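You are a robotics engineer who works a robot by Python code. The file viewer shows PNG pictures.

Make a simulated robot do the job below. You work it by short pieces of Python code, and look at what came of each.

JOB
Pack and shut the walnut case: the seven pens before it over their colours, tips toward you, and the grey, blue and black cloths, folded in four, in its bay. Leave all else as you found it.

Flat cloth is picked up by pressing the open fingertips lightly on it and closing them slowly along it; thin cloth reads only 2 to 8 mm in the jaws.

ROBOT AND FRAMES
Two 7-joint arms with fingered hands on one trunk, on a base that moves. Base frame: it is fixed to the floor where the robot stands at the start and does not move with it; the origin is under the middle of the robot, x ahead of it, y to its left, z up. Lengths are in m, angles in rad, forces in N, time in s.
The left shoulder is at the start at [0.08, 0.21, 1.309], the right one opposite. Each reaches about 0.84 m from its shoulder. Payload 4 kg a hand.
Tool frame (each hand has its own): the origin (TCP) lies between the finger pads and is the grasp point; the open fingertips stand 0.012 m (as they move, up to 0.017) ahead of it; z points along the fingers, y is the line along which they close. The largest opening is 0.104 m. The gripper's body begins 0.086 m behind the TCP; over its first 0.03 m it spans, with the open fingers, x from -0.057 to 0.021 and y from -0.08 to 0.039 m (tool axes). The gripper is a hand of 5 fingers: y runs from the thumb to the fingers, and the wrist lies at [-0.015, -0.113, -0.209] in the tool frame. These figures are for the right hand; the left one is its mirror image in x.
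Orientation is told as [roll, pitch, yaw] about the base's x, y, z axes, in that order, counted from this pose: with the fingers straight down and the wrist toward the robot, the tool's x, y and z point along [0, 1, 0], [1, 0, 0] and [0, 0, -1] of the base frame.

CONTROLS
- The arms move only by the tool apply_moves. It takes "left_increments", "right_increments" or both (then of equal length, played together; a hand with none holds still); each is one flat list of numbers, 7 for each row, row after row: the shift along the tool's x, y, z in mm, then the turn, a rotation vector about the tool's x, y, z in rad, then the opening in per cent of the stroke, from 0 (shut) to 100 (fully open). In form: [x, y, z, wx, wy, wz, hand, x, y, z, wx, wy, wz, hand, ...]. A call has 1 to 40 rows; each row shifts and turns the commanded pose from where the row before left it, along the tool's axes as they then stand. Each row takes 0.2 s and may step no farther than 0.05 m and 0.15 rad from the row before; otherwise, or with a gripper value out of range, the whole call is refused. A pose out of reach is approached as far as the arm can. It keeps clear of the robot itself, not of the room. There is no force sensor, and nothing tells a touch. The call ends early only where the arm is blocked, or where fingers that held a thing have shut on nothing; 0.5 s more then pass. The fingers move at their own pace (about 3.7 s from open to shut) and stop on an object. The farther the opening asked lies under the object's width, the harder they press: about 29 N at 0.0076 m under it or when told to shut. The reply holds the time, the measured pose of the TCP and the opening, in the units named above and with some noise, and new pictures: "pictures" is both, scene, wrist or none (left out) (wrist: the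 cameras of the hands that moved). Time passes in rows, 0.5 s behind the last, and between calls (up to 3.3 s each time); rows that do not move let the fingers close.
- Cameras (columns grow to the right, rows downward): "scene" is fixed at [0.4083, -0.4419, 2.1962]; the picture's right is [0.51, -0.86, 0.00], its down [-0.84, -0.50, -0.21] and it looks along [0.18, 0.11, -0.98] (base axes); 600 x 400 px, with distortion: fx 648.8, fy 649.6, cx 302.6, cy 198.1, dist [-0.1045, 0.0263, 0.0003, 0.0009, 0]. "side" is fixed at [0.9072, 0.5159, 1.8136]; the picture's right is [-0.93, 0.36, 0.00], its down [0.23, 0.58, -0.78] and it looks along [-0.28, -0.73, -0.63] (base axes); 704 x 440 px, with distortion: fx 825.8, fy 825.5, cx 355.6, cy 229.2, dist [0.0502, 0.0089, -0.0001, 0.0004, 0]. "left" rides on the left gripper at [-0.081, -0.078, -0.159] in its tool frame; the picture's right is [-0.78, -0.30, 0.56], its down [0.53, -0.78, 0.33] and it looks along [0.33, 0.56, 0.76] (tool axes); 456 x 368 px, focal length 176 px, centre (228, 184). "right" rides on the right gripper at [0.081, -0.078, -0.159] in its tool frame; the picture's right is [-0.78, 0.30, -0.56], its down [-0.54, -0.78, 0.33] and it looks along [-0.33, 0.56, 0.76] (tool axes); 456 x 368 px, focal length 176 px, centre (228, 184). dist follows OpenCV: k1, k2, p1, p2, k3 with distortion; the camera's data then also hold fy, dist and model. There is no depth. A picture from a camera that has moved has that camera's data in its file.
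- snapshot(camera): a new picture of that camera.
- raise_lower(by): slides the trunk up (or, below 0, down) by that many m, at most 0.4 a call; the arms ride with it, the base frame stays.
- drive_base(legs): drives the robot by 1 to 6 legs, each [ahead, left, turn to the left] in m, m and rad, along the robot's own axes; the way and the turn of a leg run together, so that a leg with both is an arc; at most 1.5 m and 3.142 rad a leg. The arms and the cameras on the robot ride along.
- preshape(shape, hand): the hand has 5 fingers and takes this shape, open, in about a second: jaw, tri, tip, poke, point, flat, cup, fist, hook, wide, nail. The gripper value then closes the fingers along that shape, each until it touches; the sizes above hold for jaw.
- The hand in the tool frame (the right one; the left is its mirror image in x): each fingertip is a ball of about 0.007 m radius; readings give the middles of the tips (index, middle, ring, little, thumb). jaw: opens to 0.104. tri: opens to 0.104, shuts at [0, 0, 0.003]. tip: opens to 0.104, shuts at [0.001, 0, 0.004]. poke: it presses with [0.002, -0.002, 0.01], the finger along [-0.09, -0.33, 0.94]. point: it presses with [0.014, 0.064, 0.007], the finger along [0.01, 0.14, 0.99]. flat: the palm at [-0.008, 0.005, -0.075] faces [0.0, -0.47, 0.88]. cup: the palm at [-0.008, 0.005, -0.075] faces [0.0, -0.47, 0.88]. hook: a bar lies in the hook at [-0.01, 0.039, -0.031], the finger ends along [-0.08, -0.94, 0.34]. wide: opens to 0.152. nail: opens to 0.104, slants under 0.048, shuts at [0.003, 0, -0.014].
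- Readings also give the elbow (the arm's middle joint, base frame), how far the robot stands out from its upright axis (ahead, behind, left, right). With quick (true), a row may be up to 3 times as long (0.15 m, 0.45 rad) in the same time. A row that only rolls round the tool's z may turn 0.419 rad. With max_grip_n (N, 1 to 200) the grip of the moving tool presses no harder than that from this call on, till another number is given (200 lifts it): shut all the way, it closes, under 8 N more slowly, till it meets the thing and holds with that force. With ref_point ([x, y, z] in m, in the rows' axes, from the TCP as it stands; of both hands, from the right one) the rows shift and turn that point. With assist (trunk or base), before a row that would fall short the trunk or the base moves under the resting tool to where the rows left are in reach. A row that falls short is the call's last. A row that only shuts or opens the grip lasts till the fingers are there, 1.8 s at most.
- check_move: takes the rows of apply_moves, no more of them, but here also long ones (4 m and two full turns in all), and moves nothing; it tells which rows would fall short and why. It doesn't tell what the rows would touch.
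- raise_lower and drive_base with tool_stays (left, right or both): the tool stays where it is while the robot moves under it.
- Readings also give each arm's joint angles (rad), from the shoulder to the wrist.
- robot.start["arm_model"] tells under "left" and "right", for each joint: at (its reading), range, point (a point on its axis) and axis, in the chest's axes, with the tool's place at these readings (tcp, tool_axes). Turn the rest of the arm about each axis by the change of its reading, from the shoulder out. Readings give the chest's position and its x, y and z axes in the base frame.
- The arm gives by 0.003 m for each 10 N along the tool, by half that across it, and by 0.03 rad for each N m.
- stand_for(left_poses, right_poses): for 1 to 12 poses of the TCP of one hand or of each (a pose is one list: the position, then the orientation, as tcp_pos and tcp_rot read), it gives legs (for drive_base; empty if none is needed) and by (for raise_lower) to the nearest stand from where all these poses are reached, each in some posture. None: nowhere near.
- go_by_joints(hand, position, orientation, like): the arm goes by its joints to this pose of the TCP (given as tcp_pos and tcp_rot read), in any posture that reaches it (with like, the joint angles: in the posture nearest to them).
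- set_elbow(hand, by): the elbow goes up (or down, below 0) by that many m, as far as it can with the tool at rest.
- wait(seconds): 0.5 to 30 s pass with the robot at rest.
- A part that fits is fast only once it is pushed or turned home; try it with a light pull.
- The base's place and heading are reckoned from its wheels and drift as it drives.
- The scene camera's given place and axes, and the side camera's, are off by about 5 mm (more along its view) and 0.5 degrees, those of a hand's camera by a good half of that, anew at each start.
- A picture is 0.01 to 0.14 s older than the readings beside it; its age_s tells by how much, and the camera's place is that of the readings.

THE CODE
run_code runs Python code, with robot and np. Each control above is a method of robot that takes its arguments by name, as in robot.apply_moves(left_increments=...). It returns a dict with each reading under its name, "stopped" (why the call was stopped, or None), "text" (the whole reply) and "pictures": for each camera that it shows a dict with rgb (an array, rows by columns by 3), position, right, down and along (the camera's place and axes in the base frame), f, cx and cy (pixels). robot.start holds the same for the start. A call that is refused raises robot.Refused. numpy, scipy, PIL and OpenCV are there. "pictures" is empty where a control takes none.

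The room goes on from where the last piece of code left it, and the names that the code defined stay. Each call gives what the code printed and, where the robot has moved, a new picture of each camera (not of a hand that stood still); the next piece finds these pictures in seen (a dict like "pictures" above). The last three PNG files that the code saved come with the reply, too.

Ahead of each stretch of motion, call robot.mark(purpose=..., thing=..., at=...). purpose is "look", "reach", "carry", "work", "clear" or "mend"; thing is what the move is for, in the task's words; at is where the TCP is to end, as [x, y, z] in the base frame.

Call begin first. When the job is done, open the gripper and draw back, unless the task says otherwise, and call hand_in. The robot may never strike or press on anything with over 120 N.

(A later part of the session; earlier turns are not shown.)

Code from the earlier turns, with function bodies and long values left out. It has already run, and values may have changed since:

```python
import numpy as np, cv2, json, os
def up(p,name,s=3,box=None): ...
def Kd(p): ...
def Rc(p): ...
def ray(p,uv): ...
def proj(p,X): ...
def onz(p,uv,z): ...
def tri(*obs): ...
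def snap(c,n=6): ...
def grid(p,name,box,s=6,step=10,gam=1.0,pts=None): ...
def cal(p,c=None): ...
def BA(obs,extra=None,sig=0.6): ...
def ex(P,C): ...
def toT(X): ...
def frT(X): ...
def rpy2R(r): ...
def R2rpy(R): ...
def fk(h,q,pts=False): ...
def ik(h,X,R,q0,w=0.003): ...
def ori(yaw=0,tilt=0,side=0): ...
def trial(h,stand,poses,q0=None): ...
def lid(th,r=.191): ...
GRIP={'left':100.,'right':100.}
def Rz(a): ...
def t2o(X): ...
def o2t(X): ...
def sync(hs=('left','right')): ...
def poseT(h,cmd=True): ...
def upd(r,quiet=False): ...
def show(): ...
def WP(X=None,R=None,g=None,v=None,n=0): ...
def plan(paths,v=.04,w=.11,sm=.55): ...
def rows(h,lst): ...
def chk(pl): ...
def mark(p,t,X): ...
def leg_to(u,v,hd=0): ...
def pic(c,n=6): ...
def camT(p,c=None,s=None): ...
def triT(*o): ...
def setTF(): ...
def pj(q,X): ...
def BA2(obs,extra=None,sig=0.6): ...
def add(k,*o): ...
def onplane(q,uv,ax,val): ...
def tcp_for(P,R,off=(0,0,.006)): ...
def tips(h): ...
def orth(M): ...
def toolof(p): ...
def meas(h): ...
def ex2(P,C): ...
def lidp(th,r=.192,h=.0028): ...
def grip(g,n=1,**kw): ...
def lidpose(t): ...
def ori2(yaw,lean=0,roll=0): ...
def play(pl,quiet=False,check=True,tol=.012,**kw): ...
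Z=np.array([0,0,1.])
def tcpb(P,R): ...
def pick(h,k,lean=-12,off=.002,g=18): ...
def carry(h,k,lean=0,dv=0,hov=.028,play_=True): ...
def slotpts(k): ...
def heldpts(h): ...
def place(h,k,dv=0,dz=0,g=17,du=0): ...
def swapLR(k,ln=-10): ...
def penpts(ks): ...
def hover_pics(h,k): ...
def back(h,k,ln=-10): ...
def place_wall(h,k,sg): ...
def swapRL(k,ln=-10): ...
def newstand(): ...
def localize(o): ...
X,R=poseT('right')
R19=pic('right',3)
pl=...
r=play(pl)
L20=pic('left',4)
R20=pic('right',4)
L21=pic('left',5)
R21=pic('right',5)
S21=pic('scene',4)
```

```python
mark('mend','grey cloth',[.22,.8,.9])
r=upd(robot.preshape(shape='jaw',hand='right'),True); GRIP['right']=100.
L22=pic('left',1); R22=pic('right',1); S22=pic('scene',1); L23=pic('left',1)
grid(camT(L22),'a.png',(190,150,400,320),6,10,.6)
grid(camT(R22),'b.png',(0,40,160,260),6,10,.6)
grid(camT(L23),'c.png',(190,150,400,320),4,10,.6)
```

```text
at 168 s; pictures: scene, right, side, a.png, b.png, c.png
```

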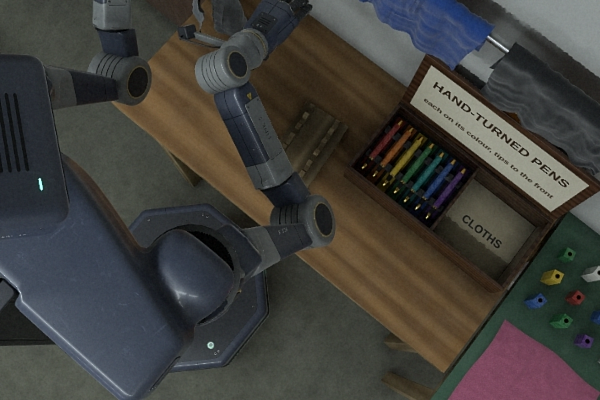

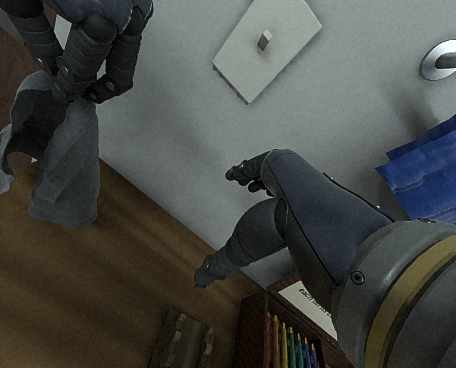

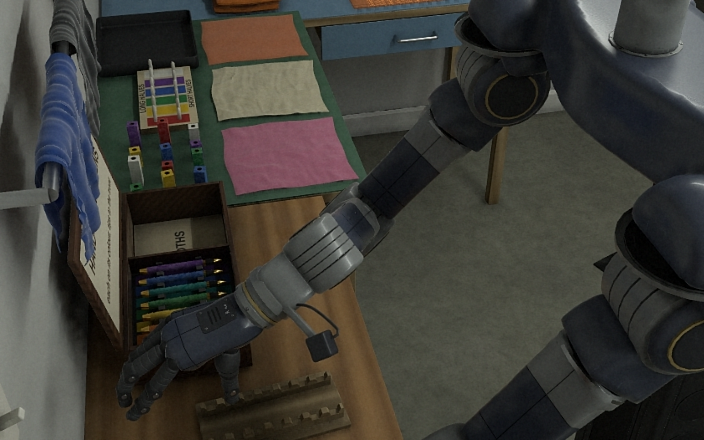

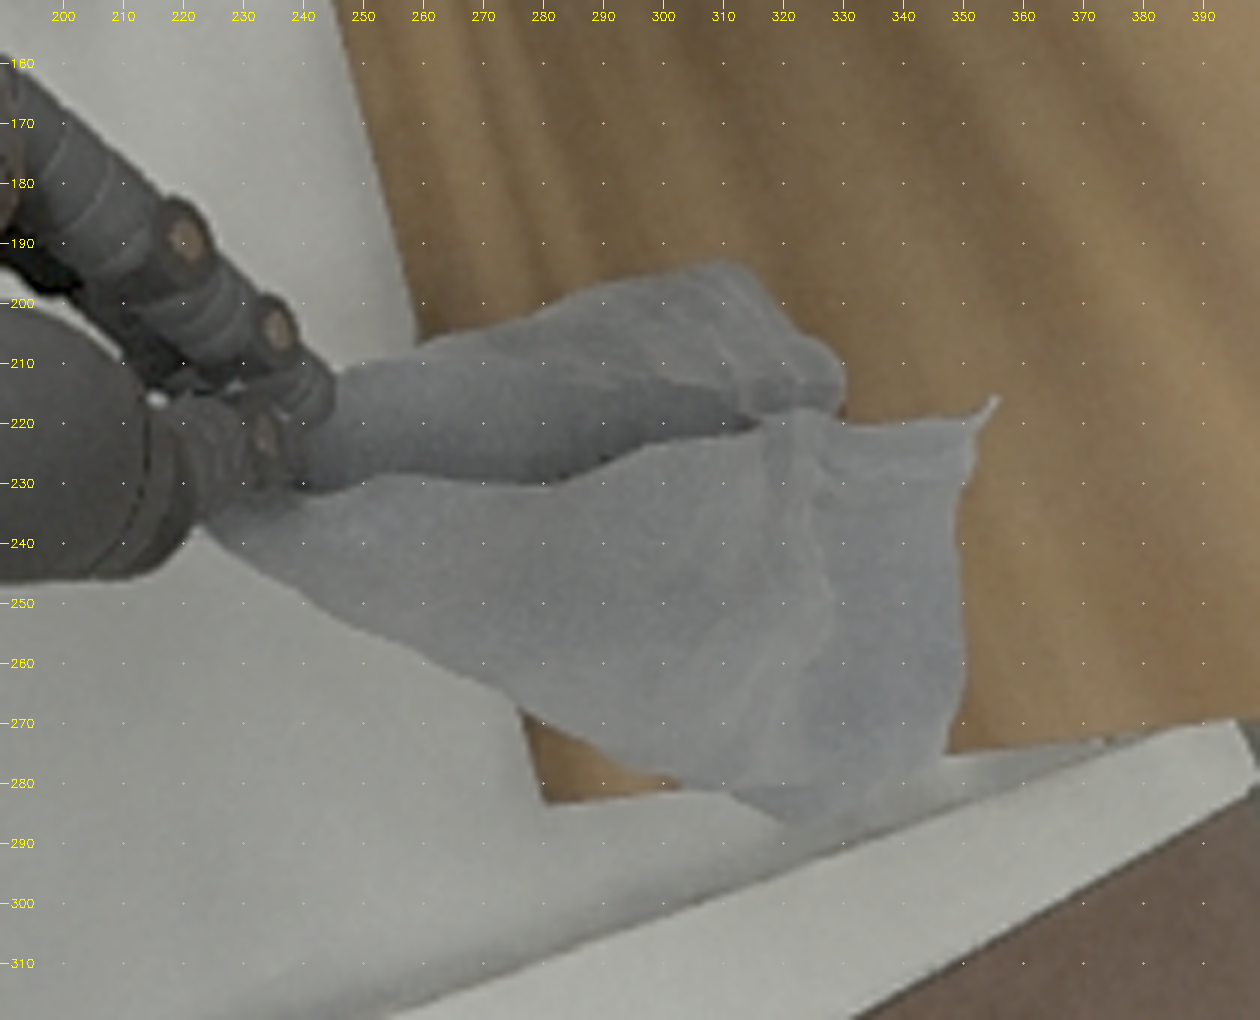

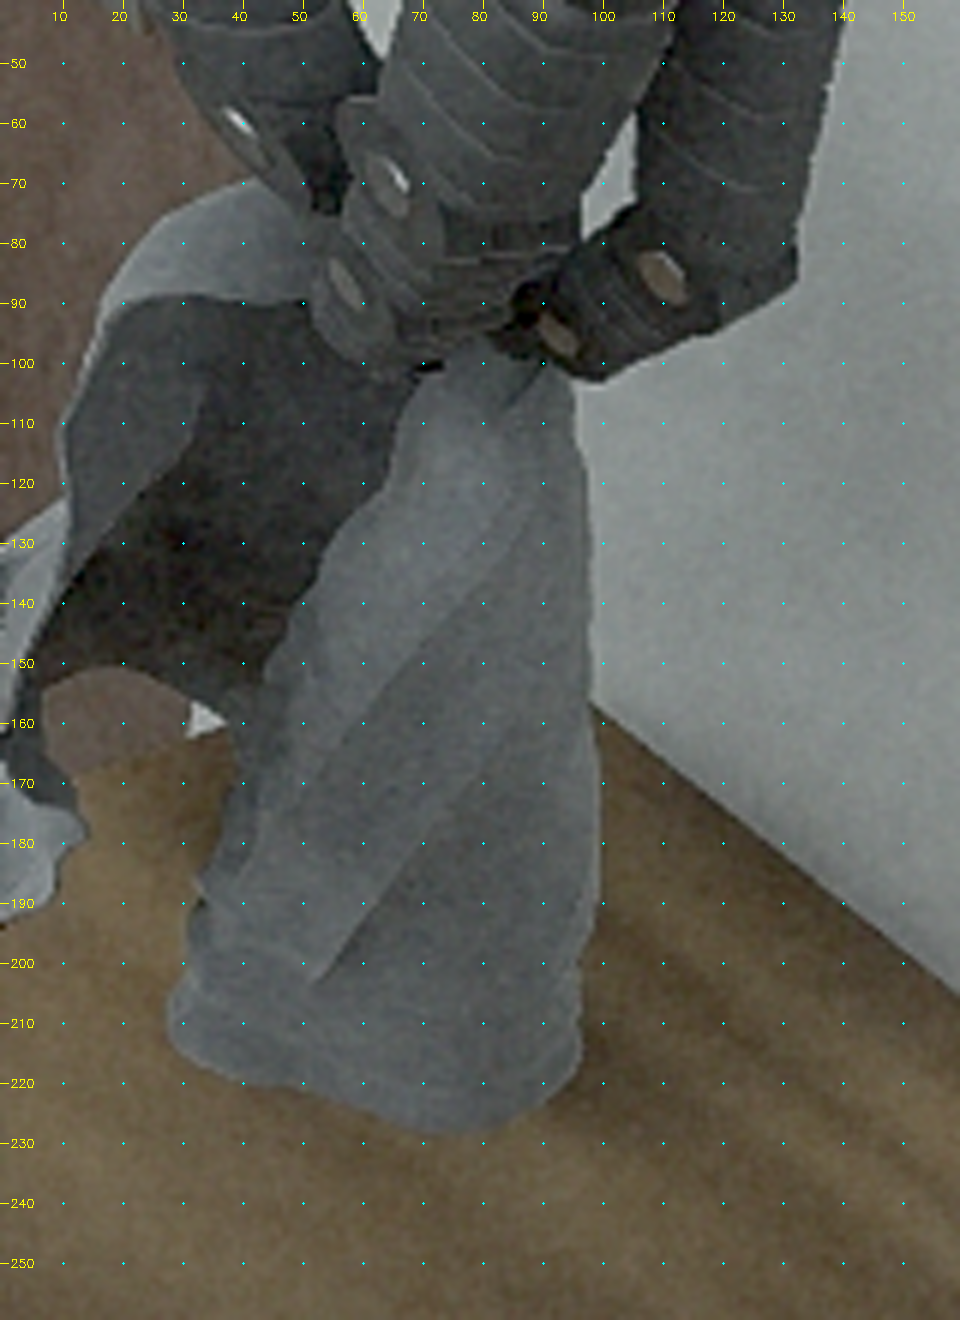

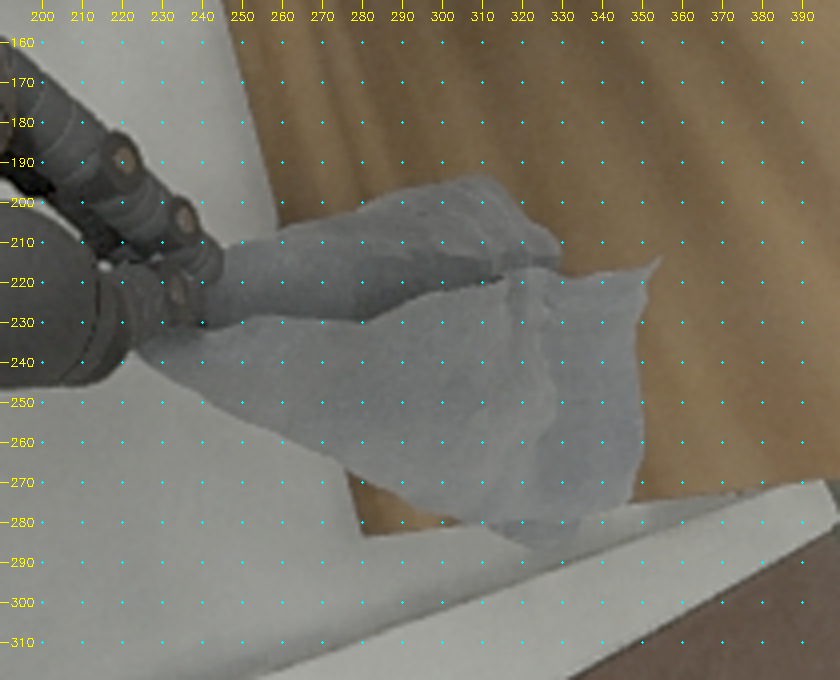

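```python
L22=pic('left',1); R22=pic('right',1); S22=pic('scene',3)
grid(camT(S22),'a.png',(170,0,270,70),12,5,.6)
def epi(p,uv,p2,ds):
    q=camT(p); r=ray(q,uv)
    for d in ds:
        X=q['position']+r*d; print(np.round(X,3),[np.round(pj(camT(b),X),1).tolist() for b in p2])
print('C'); epi(L22,(355.5,215),[S22,R22],np.arange(.28,.42,.02))
print('edge mid'); epi(L22,(318,219),[S22,R22],np.arange(.22,.36,.02))
print('lobe'); epi(L22,(329,212),[S22,R22],np.arange(.3,.46,.02))
print('bottom'); epi(L22,(350,260),[S22,R22],np.arange(.28,.42,.02))
```

```text
C
[0.224 0.854 0.921] [[192.4, 29.2], [-35.3, 209.7]]
[0.229 0.851 0.902] [[196.6, 32.5], [-22.9, 217.2]]
[0.235 0.847 0.883] [[200.7, 35.6], [-12.3, 223.5]]
[0.24  0.844 0.864] [[204.6, 38.7], [-3.2, 228.9]]
[0.245 0.84  0.845] [[208.5, 41.7], [4.8, 233.7]]
[0.25  0.836 0.826] [[212.3, 44.6], [11.8, 237.9]]
[0.255 0.833 0.807] [[216.0, 47.5], [18.0, 241.6]]
edge mid
[0.24  0.859 0.991] [[190.7, 7.0], [-21.1, 155.6]]
[0.248 0.855 0.973] [[196.1, 9.6], [-3.5, 167.4]]
[0.256 0.851 0.955] [[201.4, 12.1], [10.8, 177.0]]
[0.264 0.846 0.937] [[206.5, 14.6], [22.7, 184.9]]
[0.272 0.842 0.919] [[211.6, 17.0], [32.8, 191.7]]
[0.28  0.838 0.901] [[216.5, 19.4], [41.4, 197.4]]
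[0.288 0.834 0.884] [[221.2, 21.7], [48.8, 202.4]]
lobe
[0.255 0.837 0.914] [[208.6, 25.1], [20.2, 205.0]]
[0.262 0.833 0.895] [[213.3, 27.9], [29.3, 210.9]]
[0.269 0.828 0.877] [[217.9, 30.6], [37.2, 216.0]]
[0.276 0.824 0.859] [[222.4, 33.3], [44.1, 220.4]]
[0.283 0.819 0.841] [[226.8, 35.9], [50.2, 224.3]]
[0.29  0.815 0.822] [[231.1, 38.4], [55.5, 227.8]]
[0.297 0.81  0.804] [[235.3, 40.9], [60.3, 230.9]]
[0.304 0.806 0.786] [[239.3, 43.3], [64.7, 233.6]]
[0.311 0.801 0.768] [[243.3, 45.6], [68.6, 236.1]]
bottom
[0.252 0.903 0.926] [[184.1, 6.2], [-45.7, 160.5]]
[0.26  0.903 0.907] [[187.7, 8.1], [-33.8, 168.2]]
[0.267 0.902 0.888] [[191.3, 9.9], [-23.6, 174.7]]
[0.274 0.902 0.87 ] [[194.8, 11.7], [-14.9, 180.4]]
[0.281 0.902 0.851] [[198.1, 13.4], [-7.2, 185.3]]
[0.288 0.902 0.832] [[201.4, 15.1], [-0.5, 189.7]]
[0.295 0.902 0.814] [[204.7, 16.8], [5.4, 193.5]]
at 168 s; pictures: a.png
```

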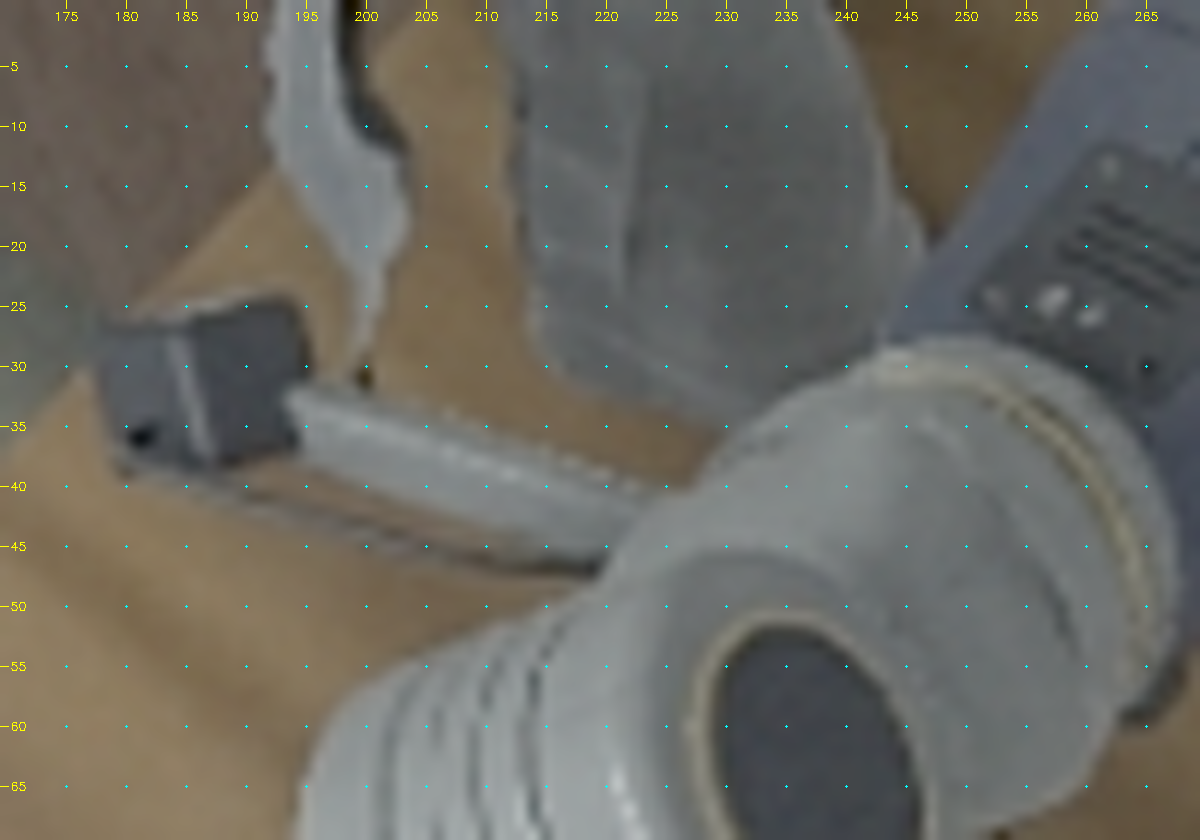

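```python
RC=ori(0,0,68)
mark('mend','grey cloth',[.25,.79,.925])
pl=plan({'left':[WP([.30,.83,1.08],ori(-65,20)),WP([.31,.815,1.085],ori(-50,20))],'right':[WP([.24,.66,1.0],ori(5,8,35),48),WP([.235,.70,.935],RC)]},v=.03,w=.1)
r=play(pl); print(r['right_fingertips'])
upd(robot.wait(seconds=1.5),True)
L24=pic('left',1); R24=pic('right',1); S24=pic('scene',2)
grid(camT(L24),'a.png',(200,120,410,320),5,10,.6)
grid(camT(R24),'b.png',(90,30,330,270),5,10,.6,tips('right')[[0,1,4]])
grid(camT(S24),'c.png',(170,0,290,90),9,10,.6)
```

```text
left T [0.3099 0.8161 1.0847] dcmd mm [-0.1  1.1 -0.3] rot err 0.003 gap 0.0 q [-0.26  0.61  0.57  1.78  0.38 -1.71 -1.12] elb [-0.01  0.8   1.05]
right T [0.2351 0.7    0.9352] dcmd mm [0.1 0.  0.2] rot err 0.003 gap 0.0494 q [ 0.61  0.03 -0.87  1.46  1.21 -0.64  0.02] elb [-0.17  0.42  1.01]
t 171.9 chest [-0.2375  0.6397  1.3082]
[[0.006, 0.0321, 0.0035], [-0.0105, 0.0325, 0.0041], [-0.0272, 0.0327, 0.0015], [-0.0423, 0.0356, -0.012], [-0.0006, -0.0337, 0.0027]]
at 174 s; pictures: scene, right, left, side, a.png, b.png, c.png
```

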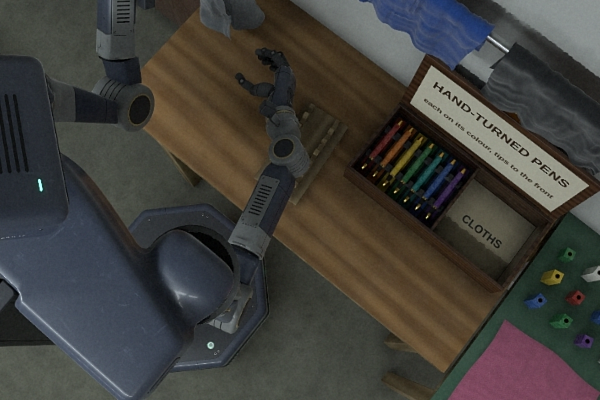

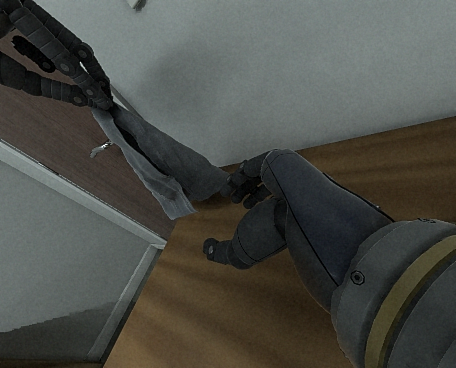

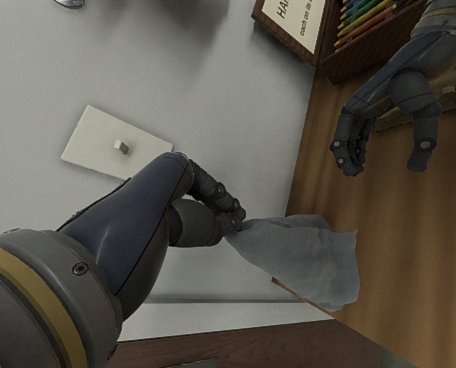

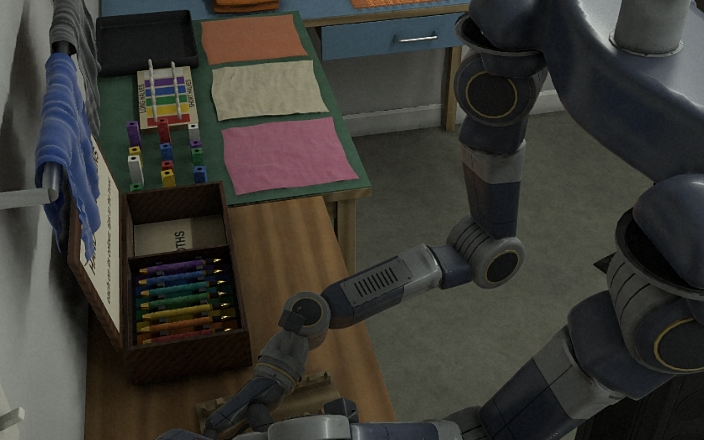

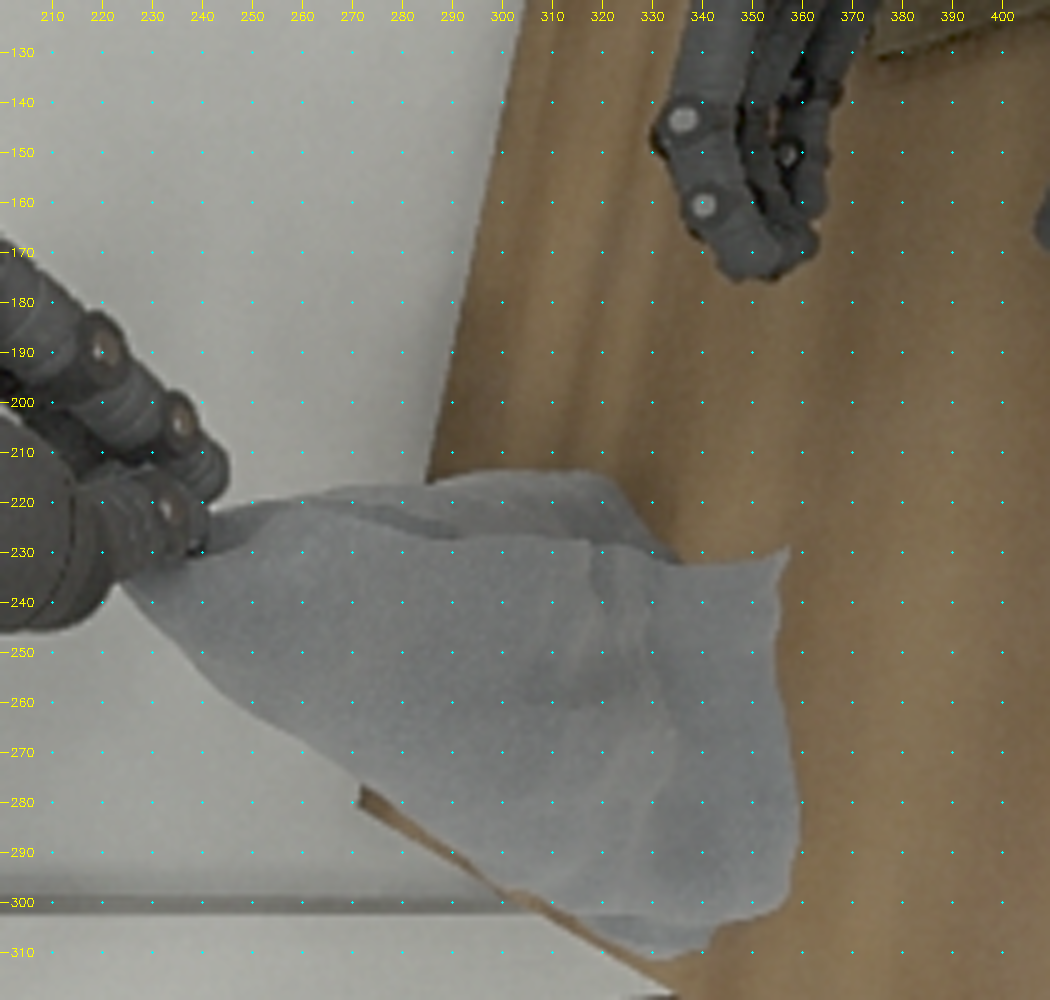

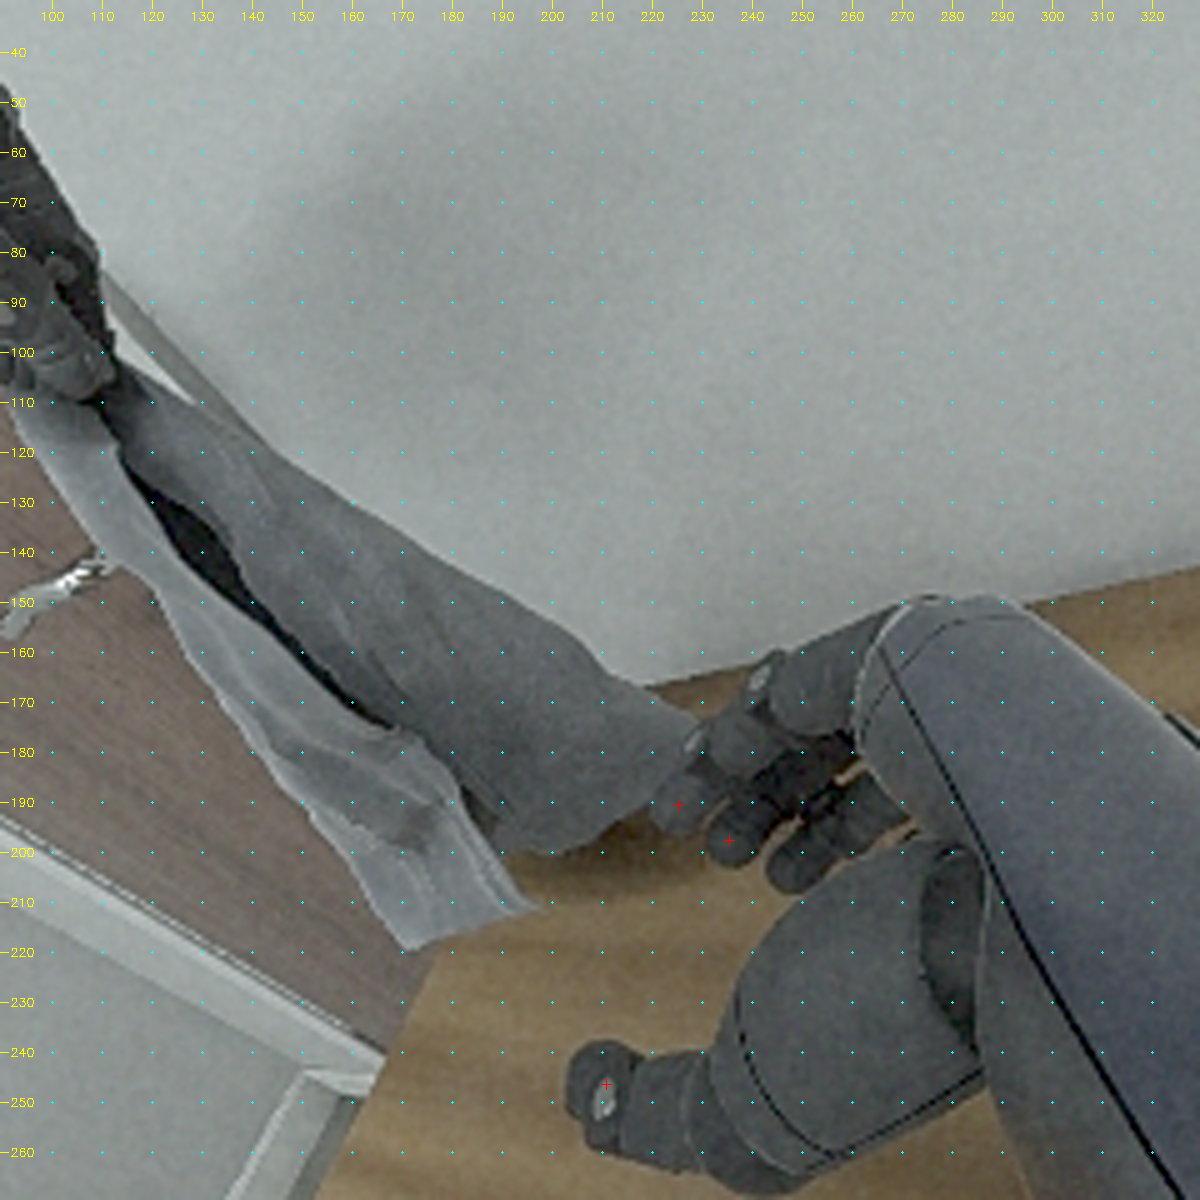

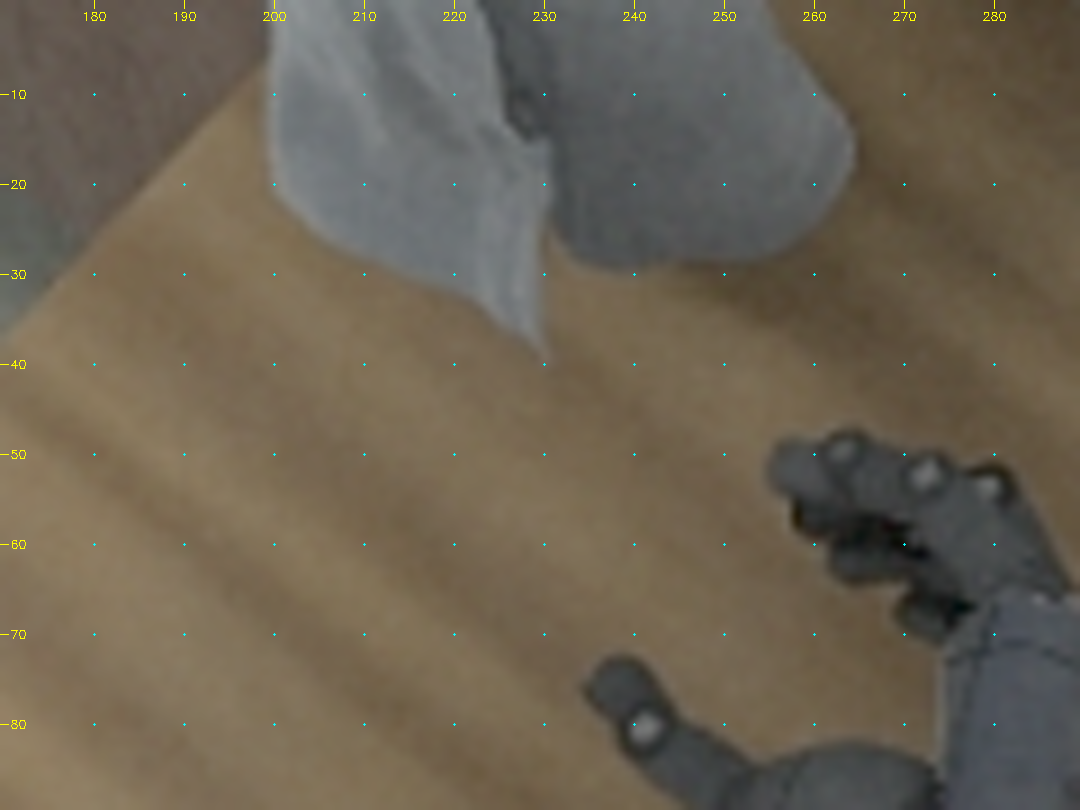

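```python
print('C',triT((L24,(357.7,228.7)),(R24,(197.5,211.5)),(S24,(230,38.5))))
print('C2',triT((L24,(355,246)),(R24,(188,213)),(S24,(222,32.5))))
print('edge',triT((L24,(326,229)),(R24,(176,179)),(S24,(230.5,16))))
print('botleft',triT((L24,(356,300)),(R24,(171.5,219.5)),(S24,(200.5,21))))
print('lobe',triT((R24,(193,198)),(S24,(233,28))))
```

```text
C (array([0.2627, 0.7821, 0.9038]), [array([-0.4,  0.8]), array([-0.6, -0.5]), array([0.5, 0.9])])
C2 (array([0.2634, 0.8063, 0.9009]), [array([0.5, 1.2]), array([-0.3, -1.1]), array([0.4, 0.8])])
edge (array([0.2847, 0.7953, 0.9547]), [array([-4.6, -0.7]), array([-0.5,  1.6]), array([-0.3,  1.6])])
botleft (array([0.263 , 0.8744, 0.8775]), [array([1.2, 0.1]), array([ 0.3, -0.4]), array([-0.2, -0.4])])
lobe (array([0.2822, 0.7919, 0.914 ]), [array([ 0.4, -0.6]), array([-0.5,  0.2])])
at 174 s; pictures: none, as the robot has not moved
```

```python
PC=np.array([.2575,.802,.921])
r=play(plan({'right':[WP(PC-RC[:,2]*.05,RC,30,v=.02,n=3),WP(PC,v=.015)]}))
L25=pic('left',1); R25=pic('right',1); S25=pic('scene',1)
grid(camT(L25),'a.png',(260,160,420,320),5,10,.6,tips('right')[[0,1,4]])
grid(camT(R25),'b.png',(130,110,310,280),5,10,.6,tips('right')[[0,1,4]])
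grid(camT(S25),'c.png',(170,0,290,90),8,10,.6,tips('right')[[0,1,4]])
```

```text
left T [0.3106 0.8162 1.0849] dcmd mm [ 0.6  1.2 -0.1] rot err 0.002 gap 0.0 q [-0.26  0.62  0.57  1.78  0.38 -1.71 -1.11] elb [-0.01  0.8   1.05]
right T [0.2577 0.8021 0.9205] dcmd mm [ 0.2  0.1 -0.5] rot err 0.003 gap 0.0309 q [ 0.18  0.33 -0.99  1.2   1.14 -0.19  0.44] elb [-0.08  0.4   1.02]
t 176.3 chest [-0.2373  0.6398  1.308 ]
at 176 s; pictures: scene, right, side, a.png, b.png, c.png
```

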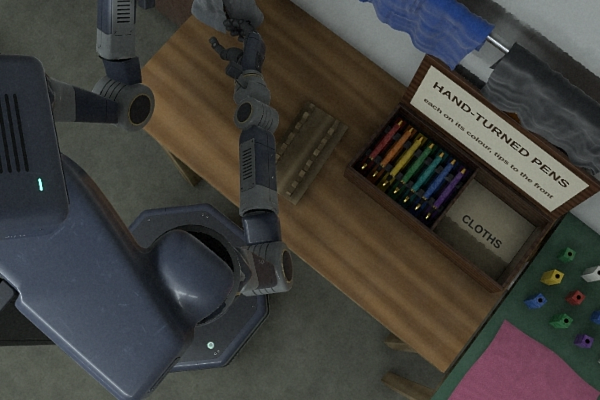

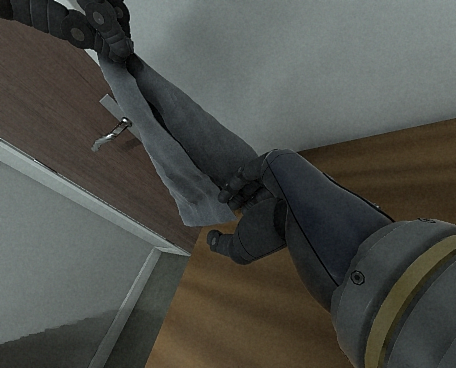

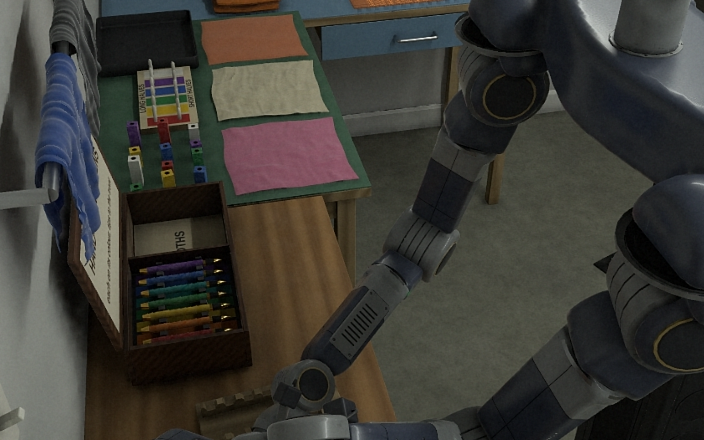

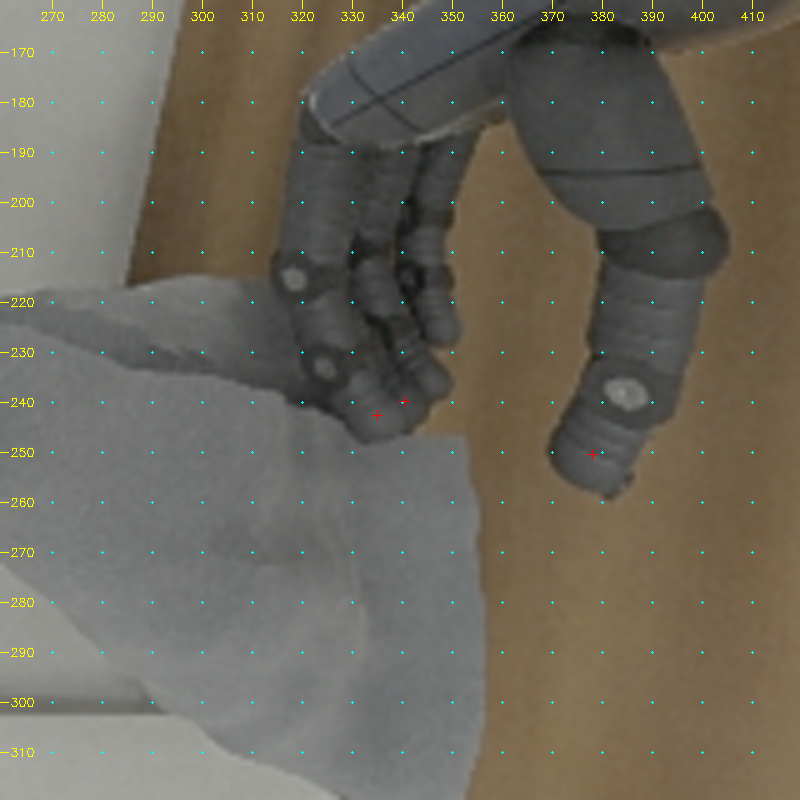

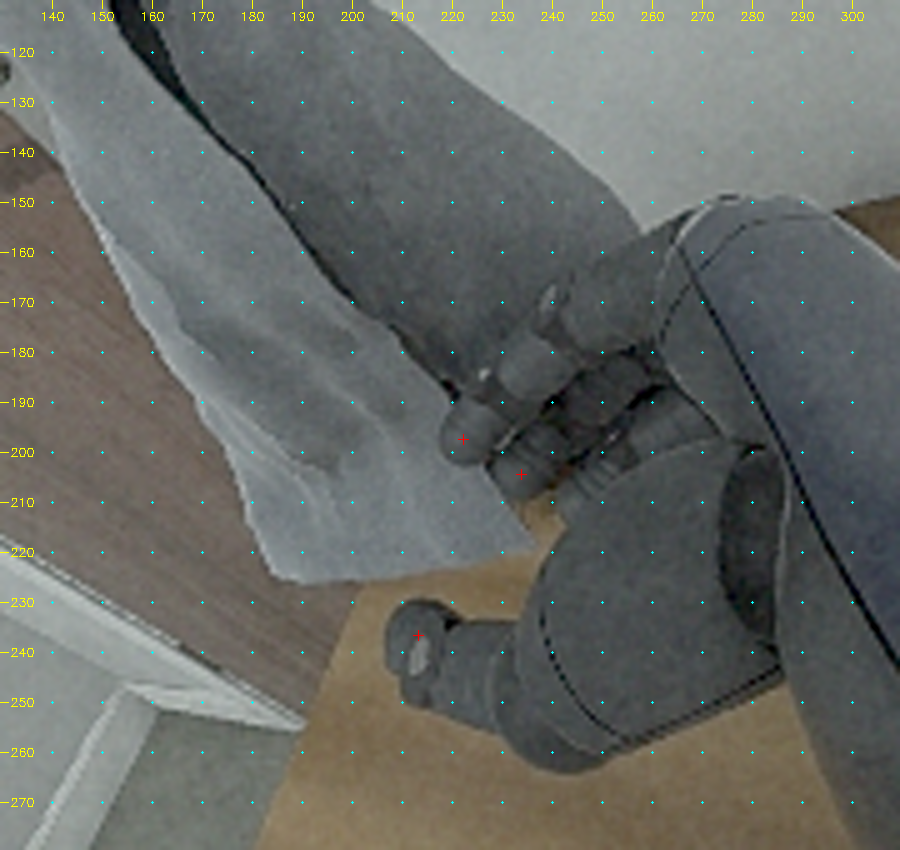

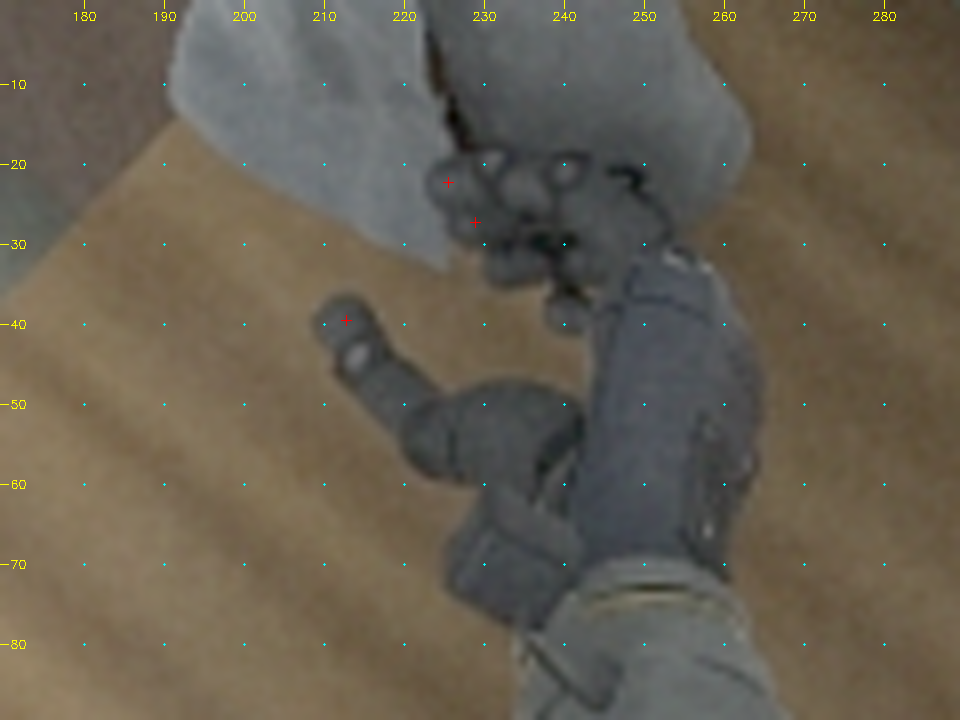

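```python
r=play(plan({'right':[WP(PC+[.012,-.008,.0],g=36,v=.008),WP(PC+[.013,.012,-.006],v=.01)]}))
L25=pic('left',1); R25=pic('right',1); S25=pic('scene',1)
grid(camT(L25),'a.png',(260,160,420,320),5,10,.6,tips('right')[[0,1,4]])
grid(camT(R25),'b.png',(130,110,310,280),5,10,.6,tips('right')[[0,1,4]])
grid(camT(S25),'c.png',(170,0,290,90),8,10,.6,tips('right')[[0,1,4]])
```

```text
left T [0.3106 0.8163 1.0849] dcmd mm [ 0.6  1.3 -0.1] rot err 0.002 gap 0.0 q [-0.26  0.62  0.57  1.78  0.38 -1.71 -1.11] elb [-0.01  0.8   1.05]
right T [0.271  0.8138 0.9152] dcmd mm [ 0.5 -0.2  0.2] rot err 0.003 gap 0.0372 q [ 0.12  0.41 -1.01  1.11  1.26 -0.13  0.39] elb [-0.05  0.4   1.03]
t 177.8 chest [-0.2372  0.6399  1.308 ]
at 178 s; pictures: scene, right, side, a.png, b.png, c.png
```

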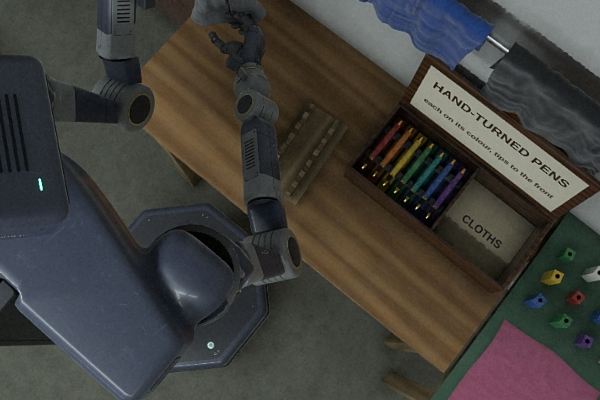

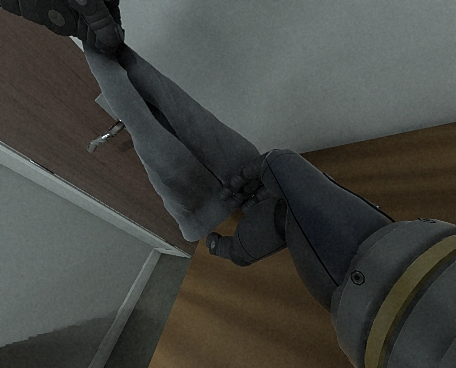

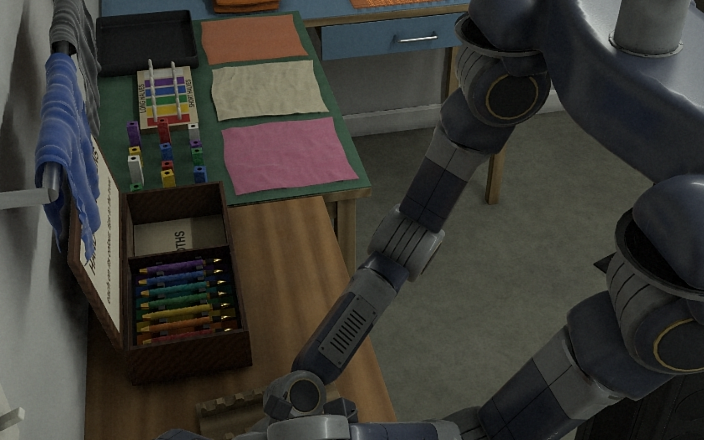

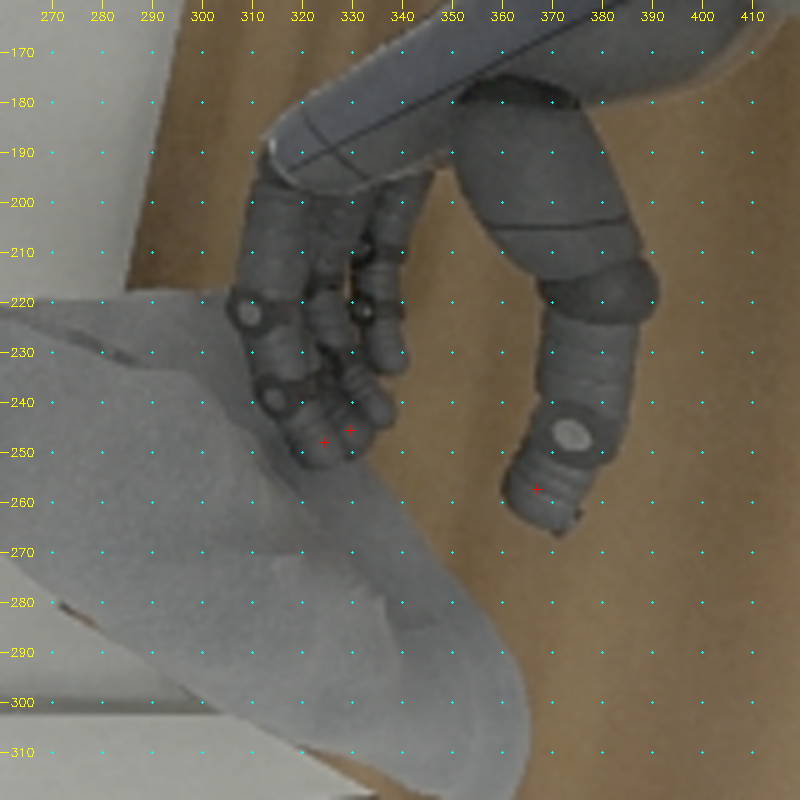

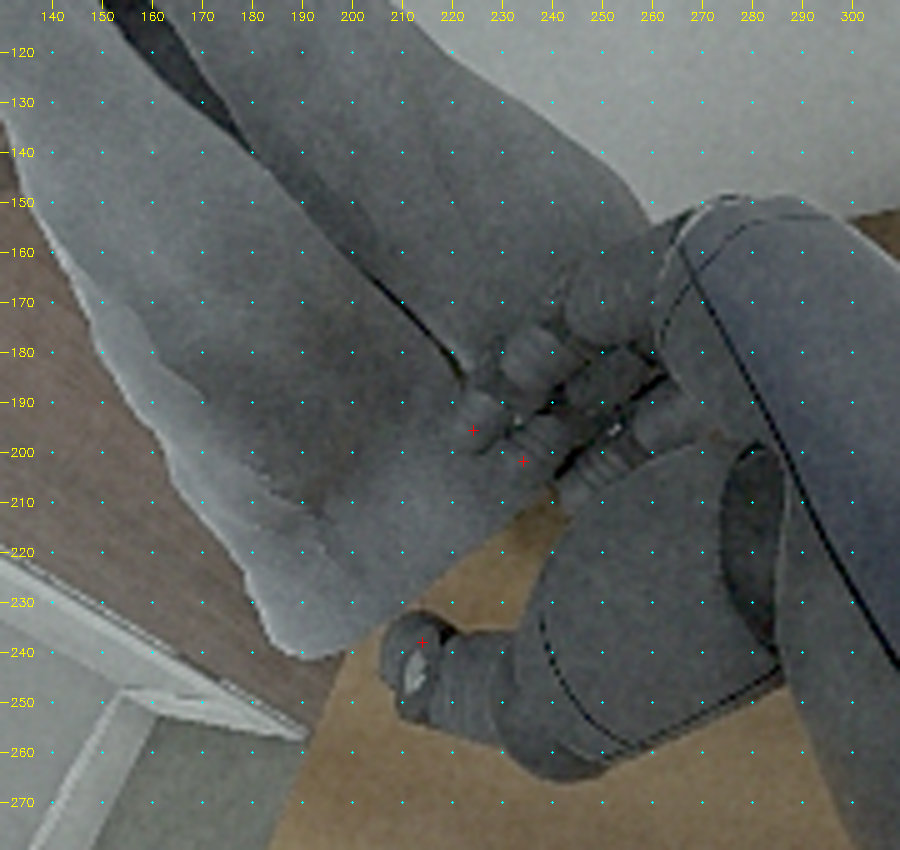

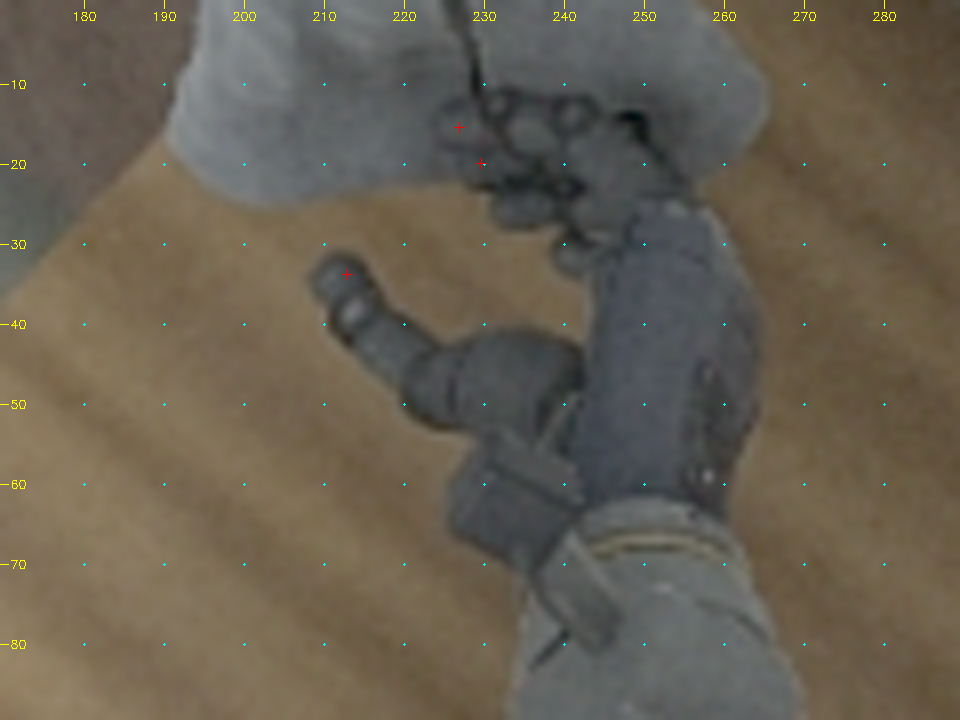

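```python
r=play(plan({'right':[WP([.258,.785,.92],g=40,v=.015),WP([.258,.755,.912],v=.015)]}))
upd(robot.wait(seconds=1.0),True)
L25=pic('left',1); R25=pic('right',1); S25=pic('scene',2)
grid(camT(L25),'a.png',(260,160,420,320),6,10,.6,tips('right')[[0,1,4]])
grid(camT(R25),'b.png',(130,110,310,280),6,10,.6,tips('right')[[0,1,4]])
grid(camT(S25),'c.png',(170,0,290,90),9,10,.6,tips('right')[[0,1,4]])
```

```text
left T [0.3105 0.816  1.085 ] dcmd mm [ 0.5  1.  -0. ] rot err 0.002 gap 0.0 q [-0.26  0.62  0.57  1.78  0.38 -1.71 -1.12] elb [-0.01  0.8   1.05]
right T [0.2581 0.7554 0.9123] dcmd mm [0.1 0.4 0.3] rot err 0.003 gap 0.0413 q [ 0.44  0.26 -1.1   1.25  1.42 -0.3   0.08] elb [-0.1   0.38  1.02]
t 179.8 chest [-0.2375  0.6396  1.3085]
at 182 s; pictures: scene, right, side, a.png, b.png, c.png
```

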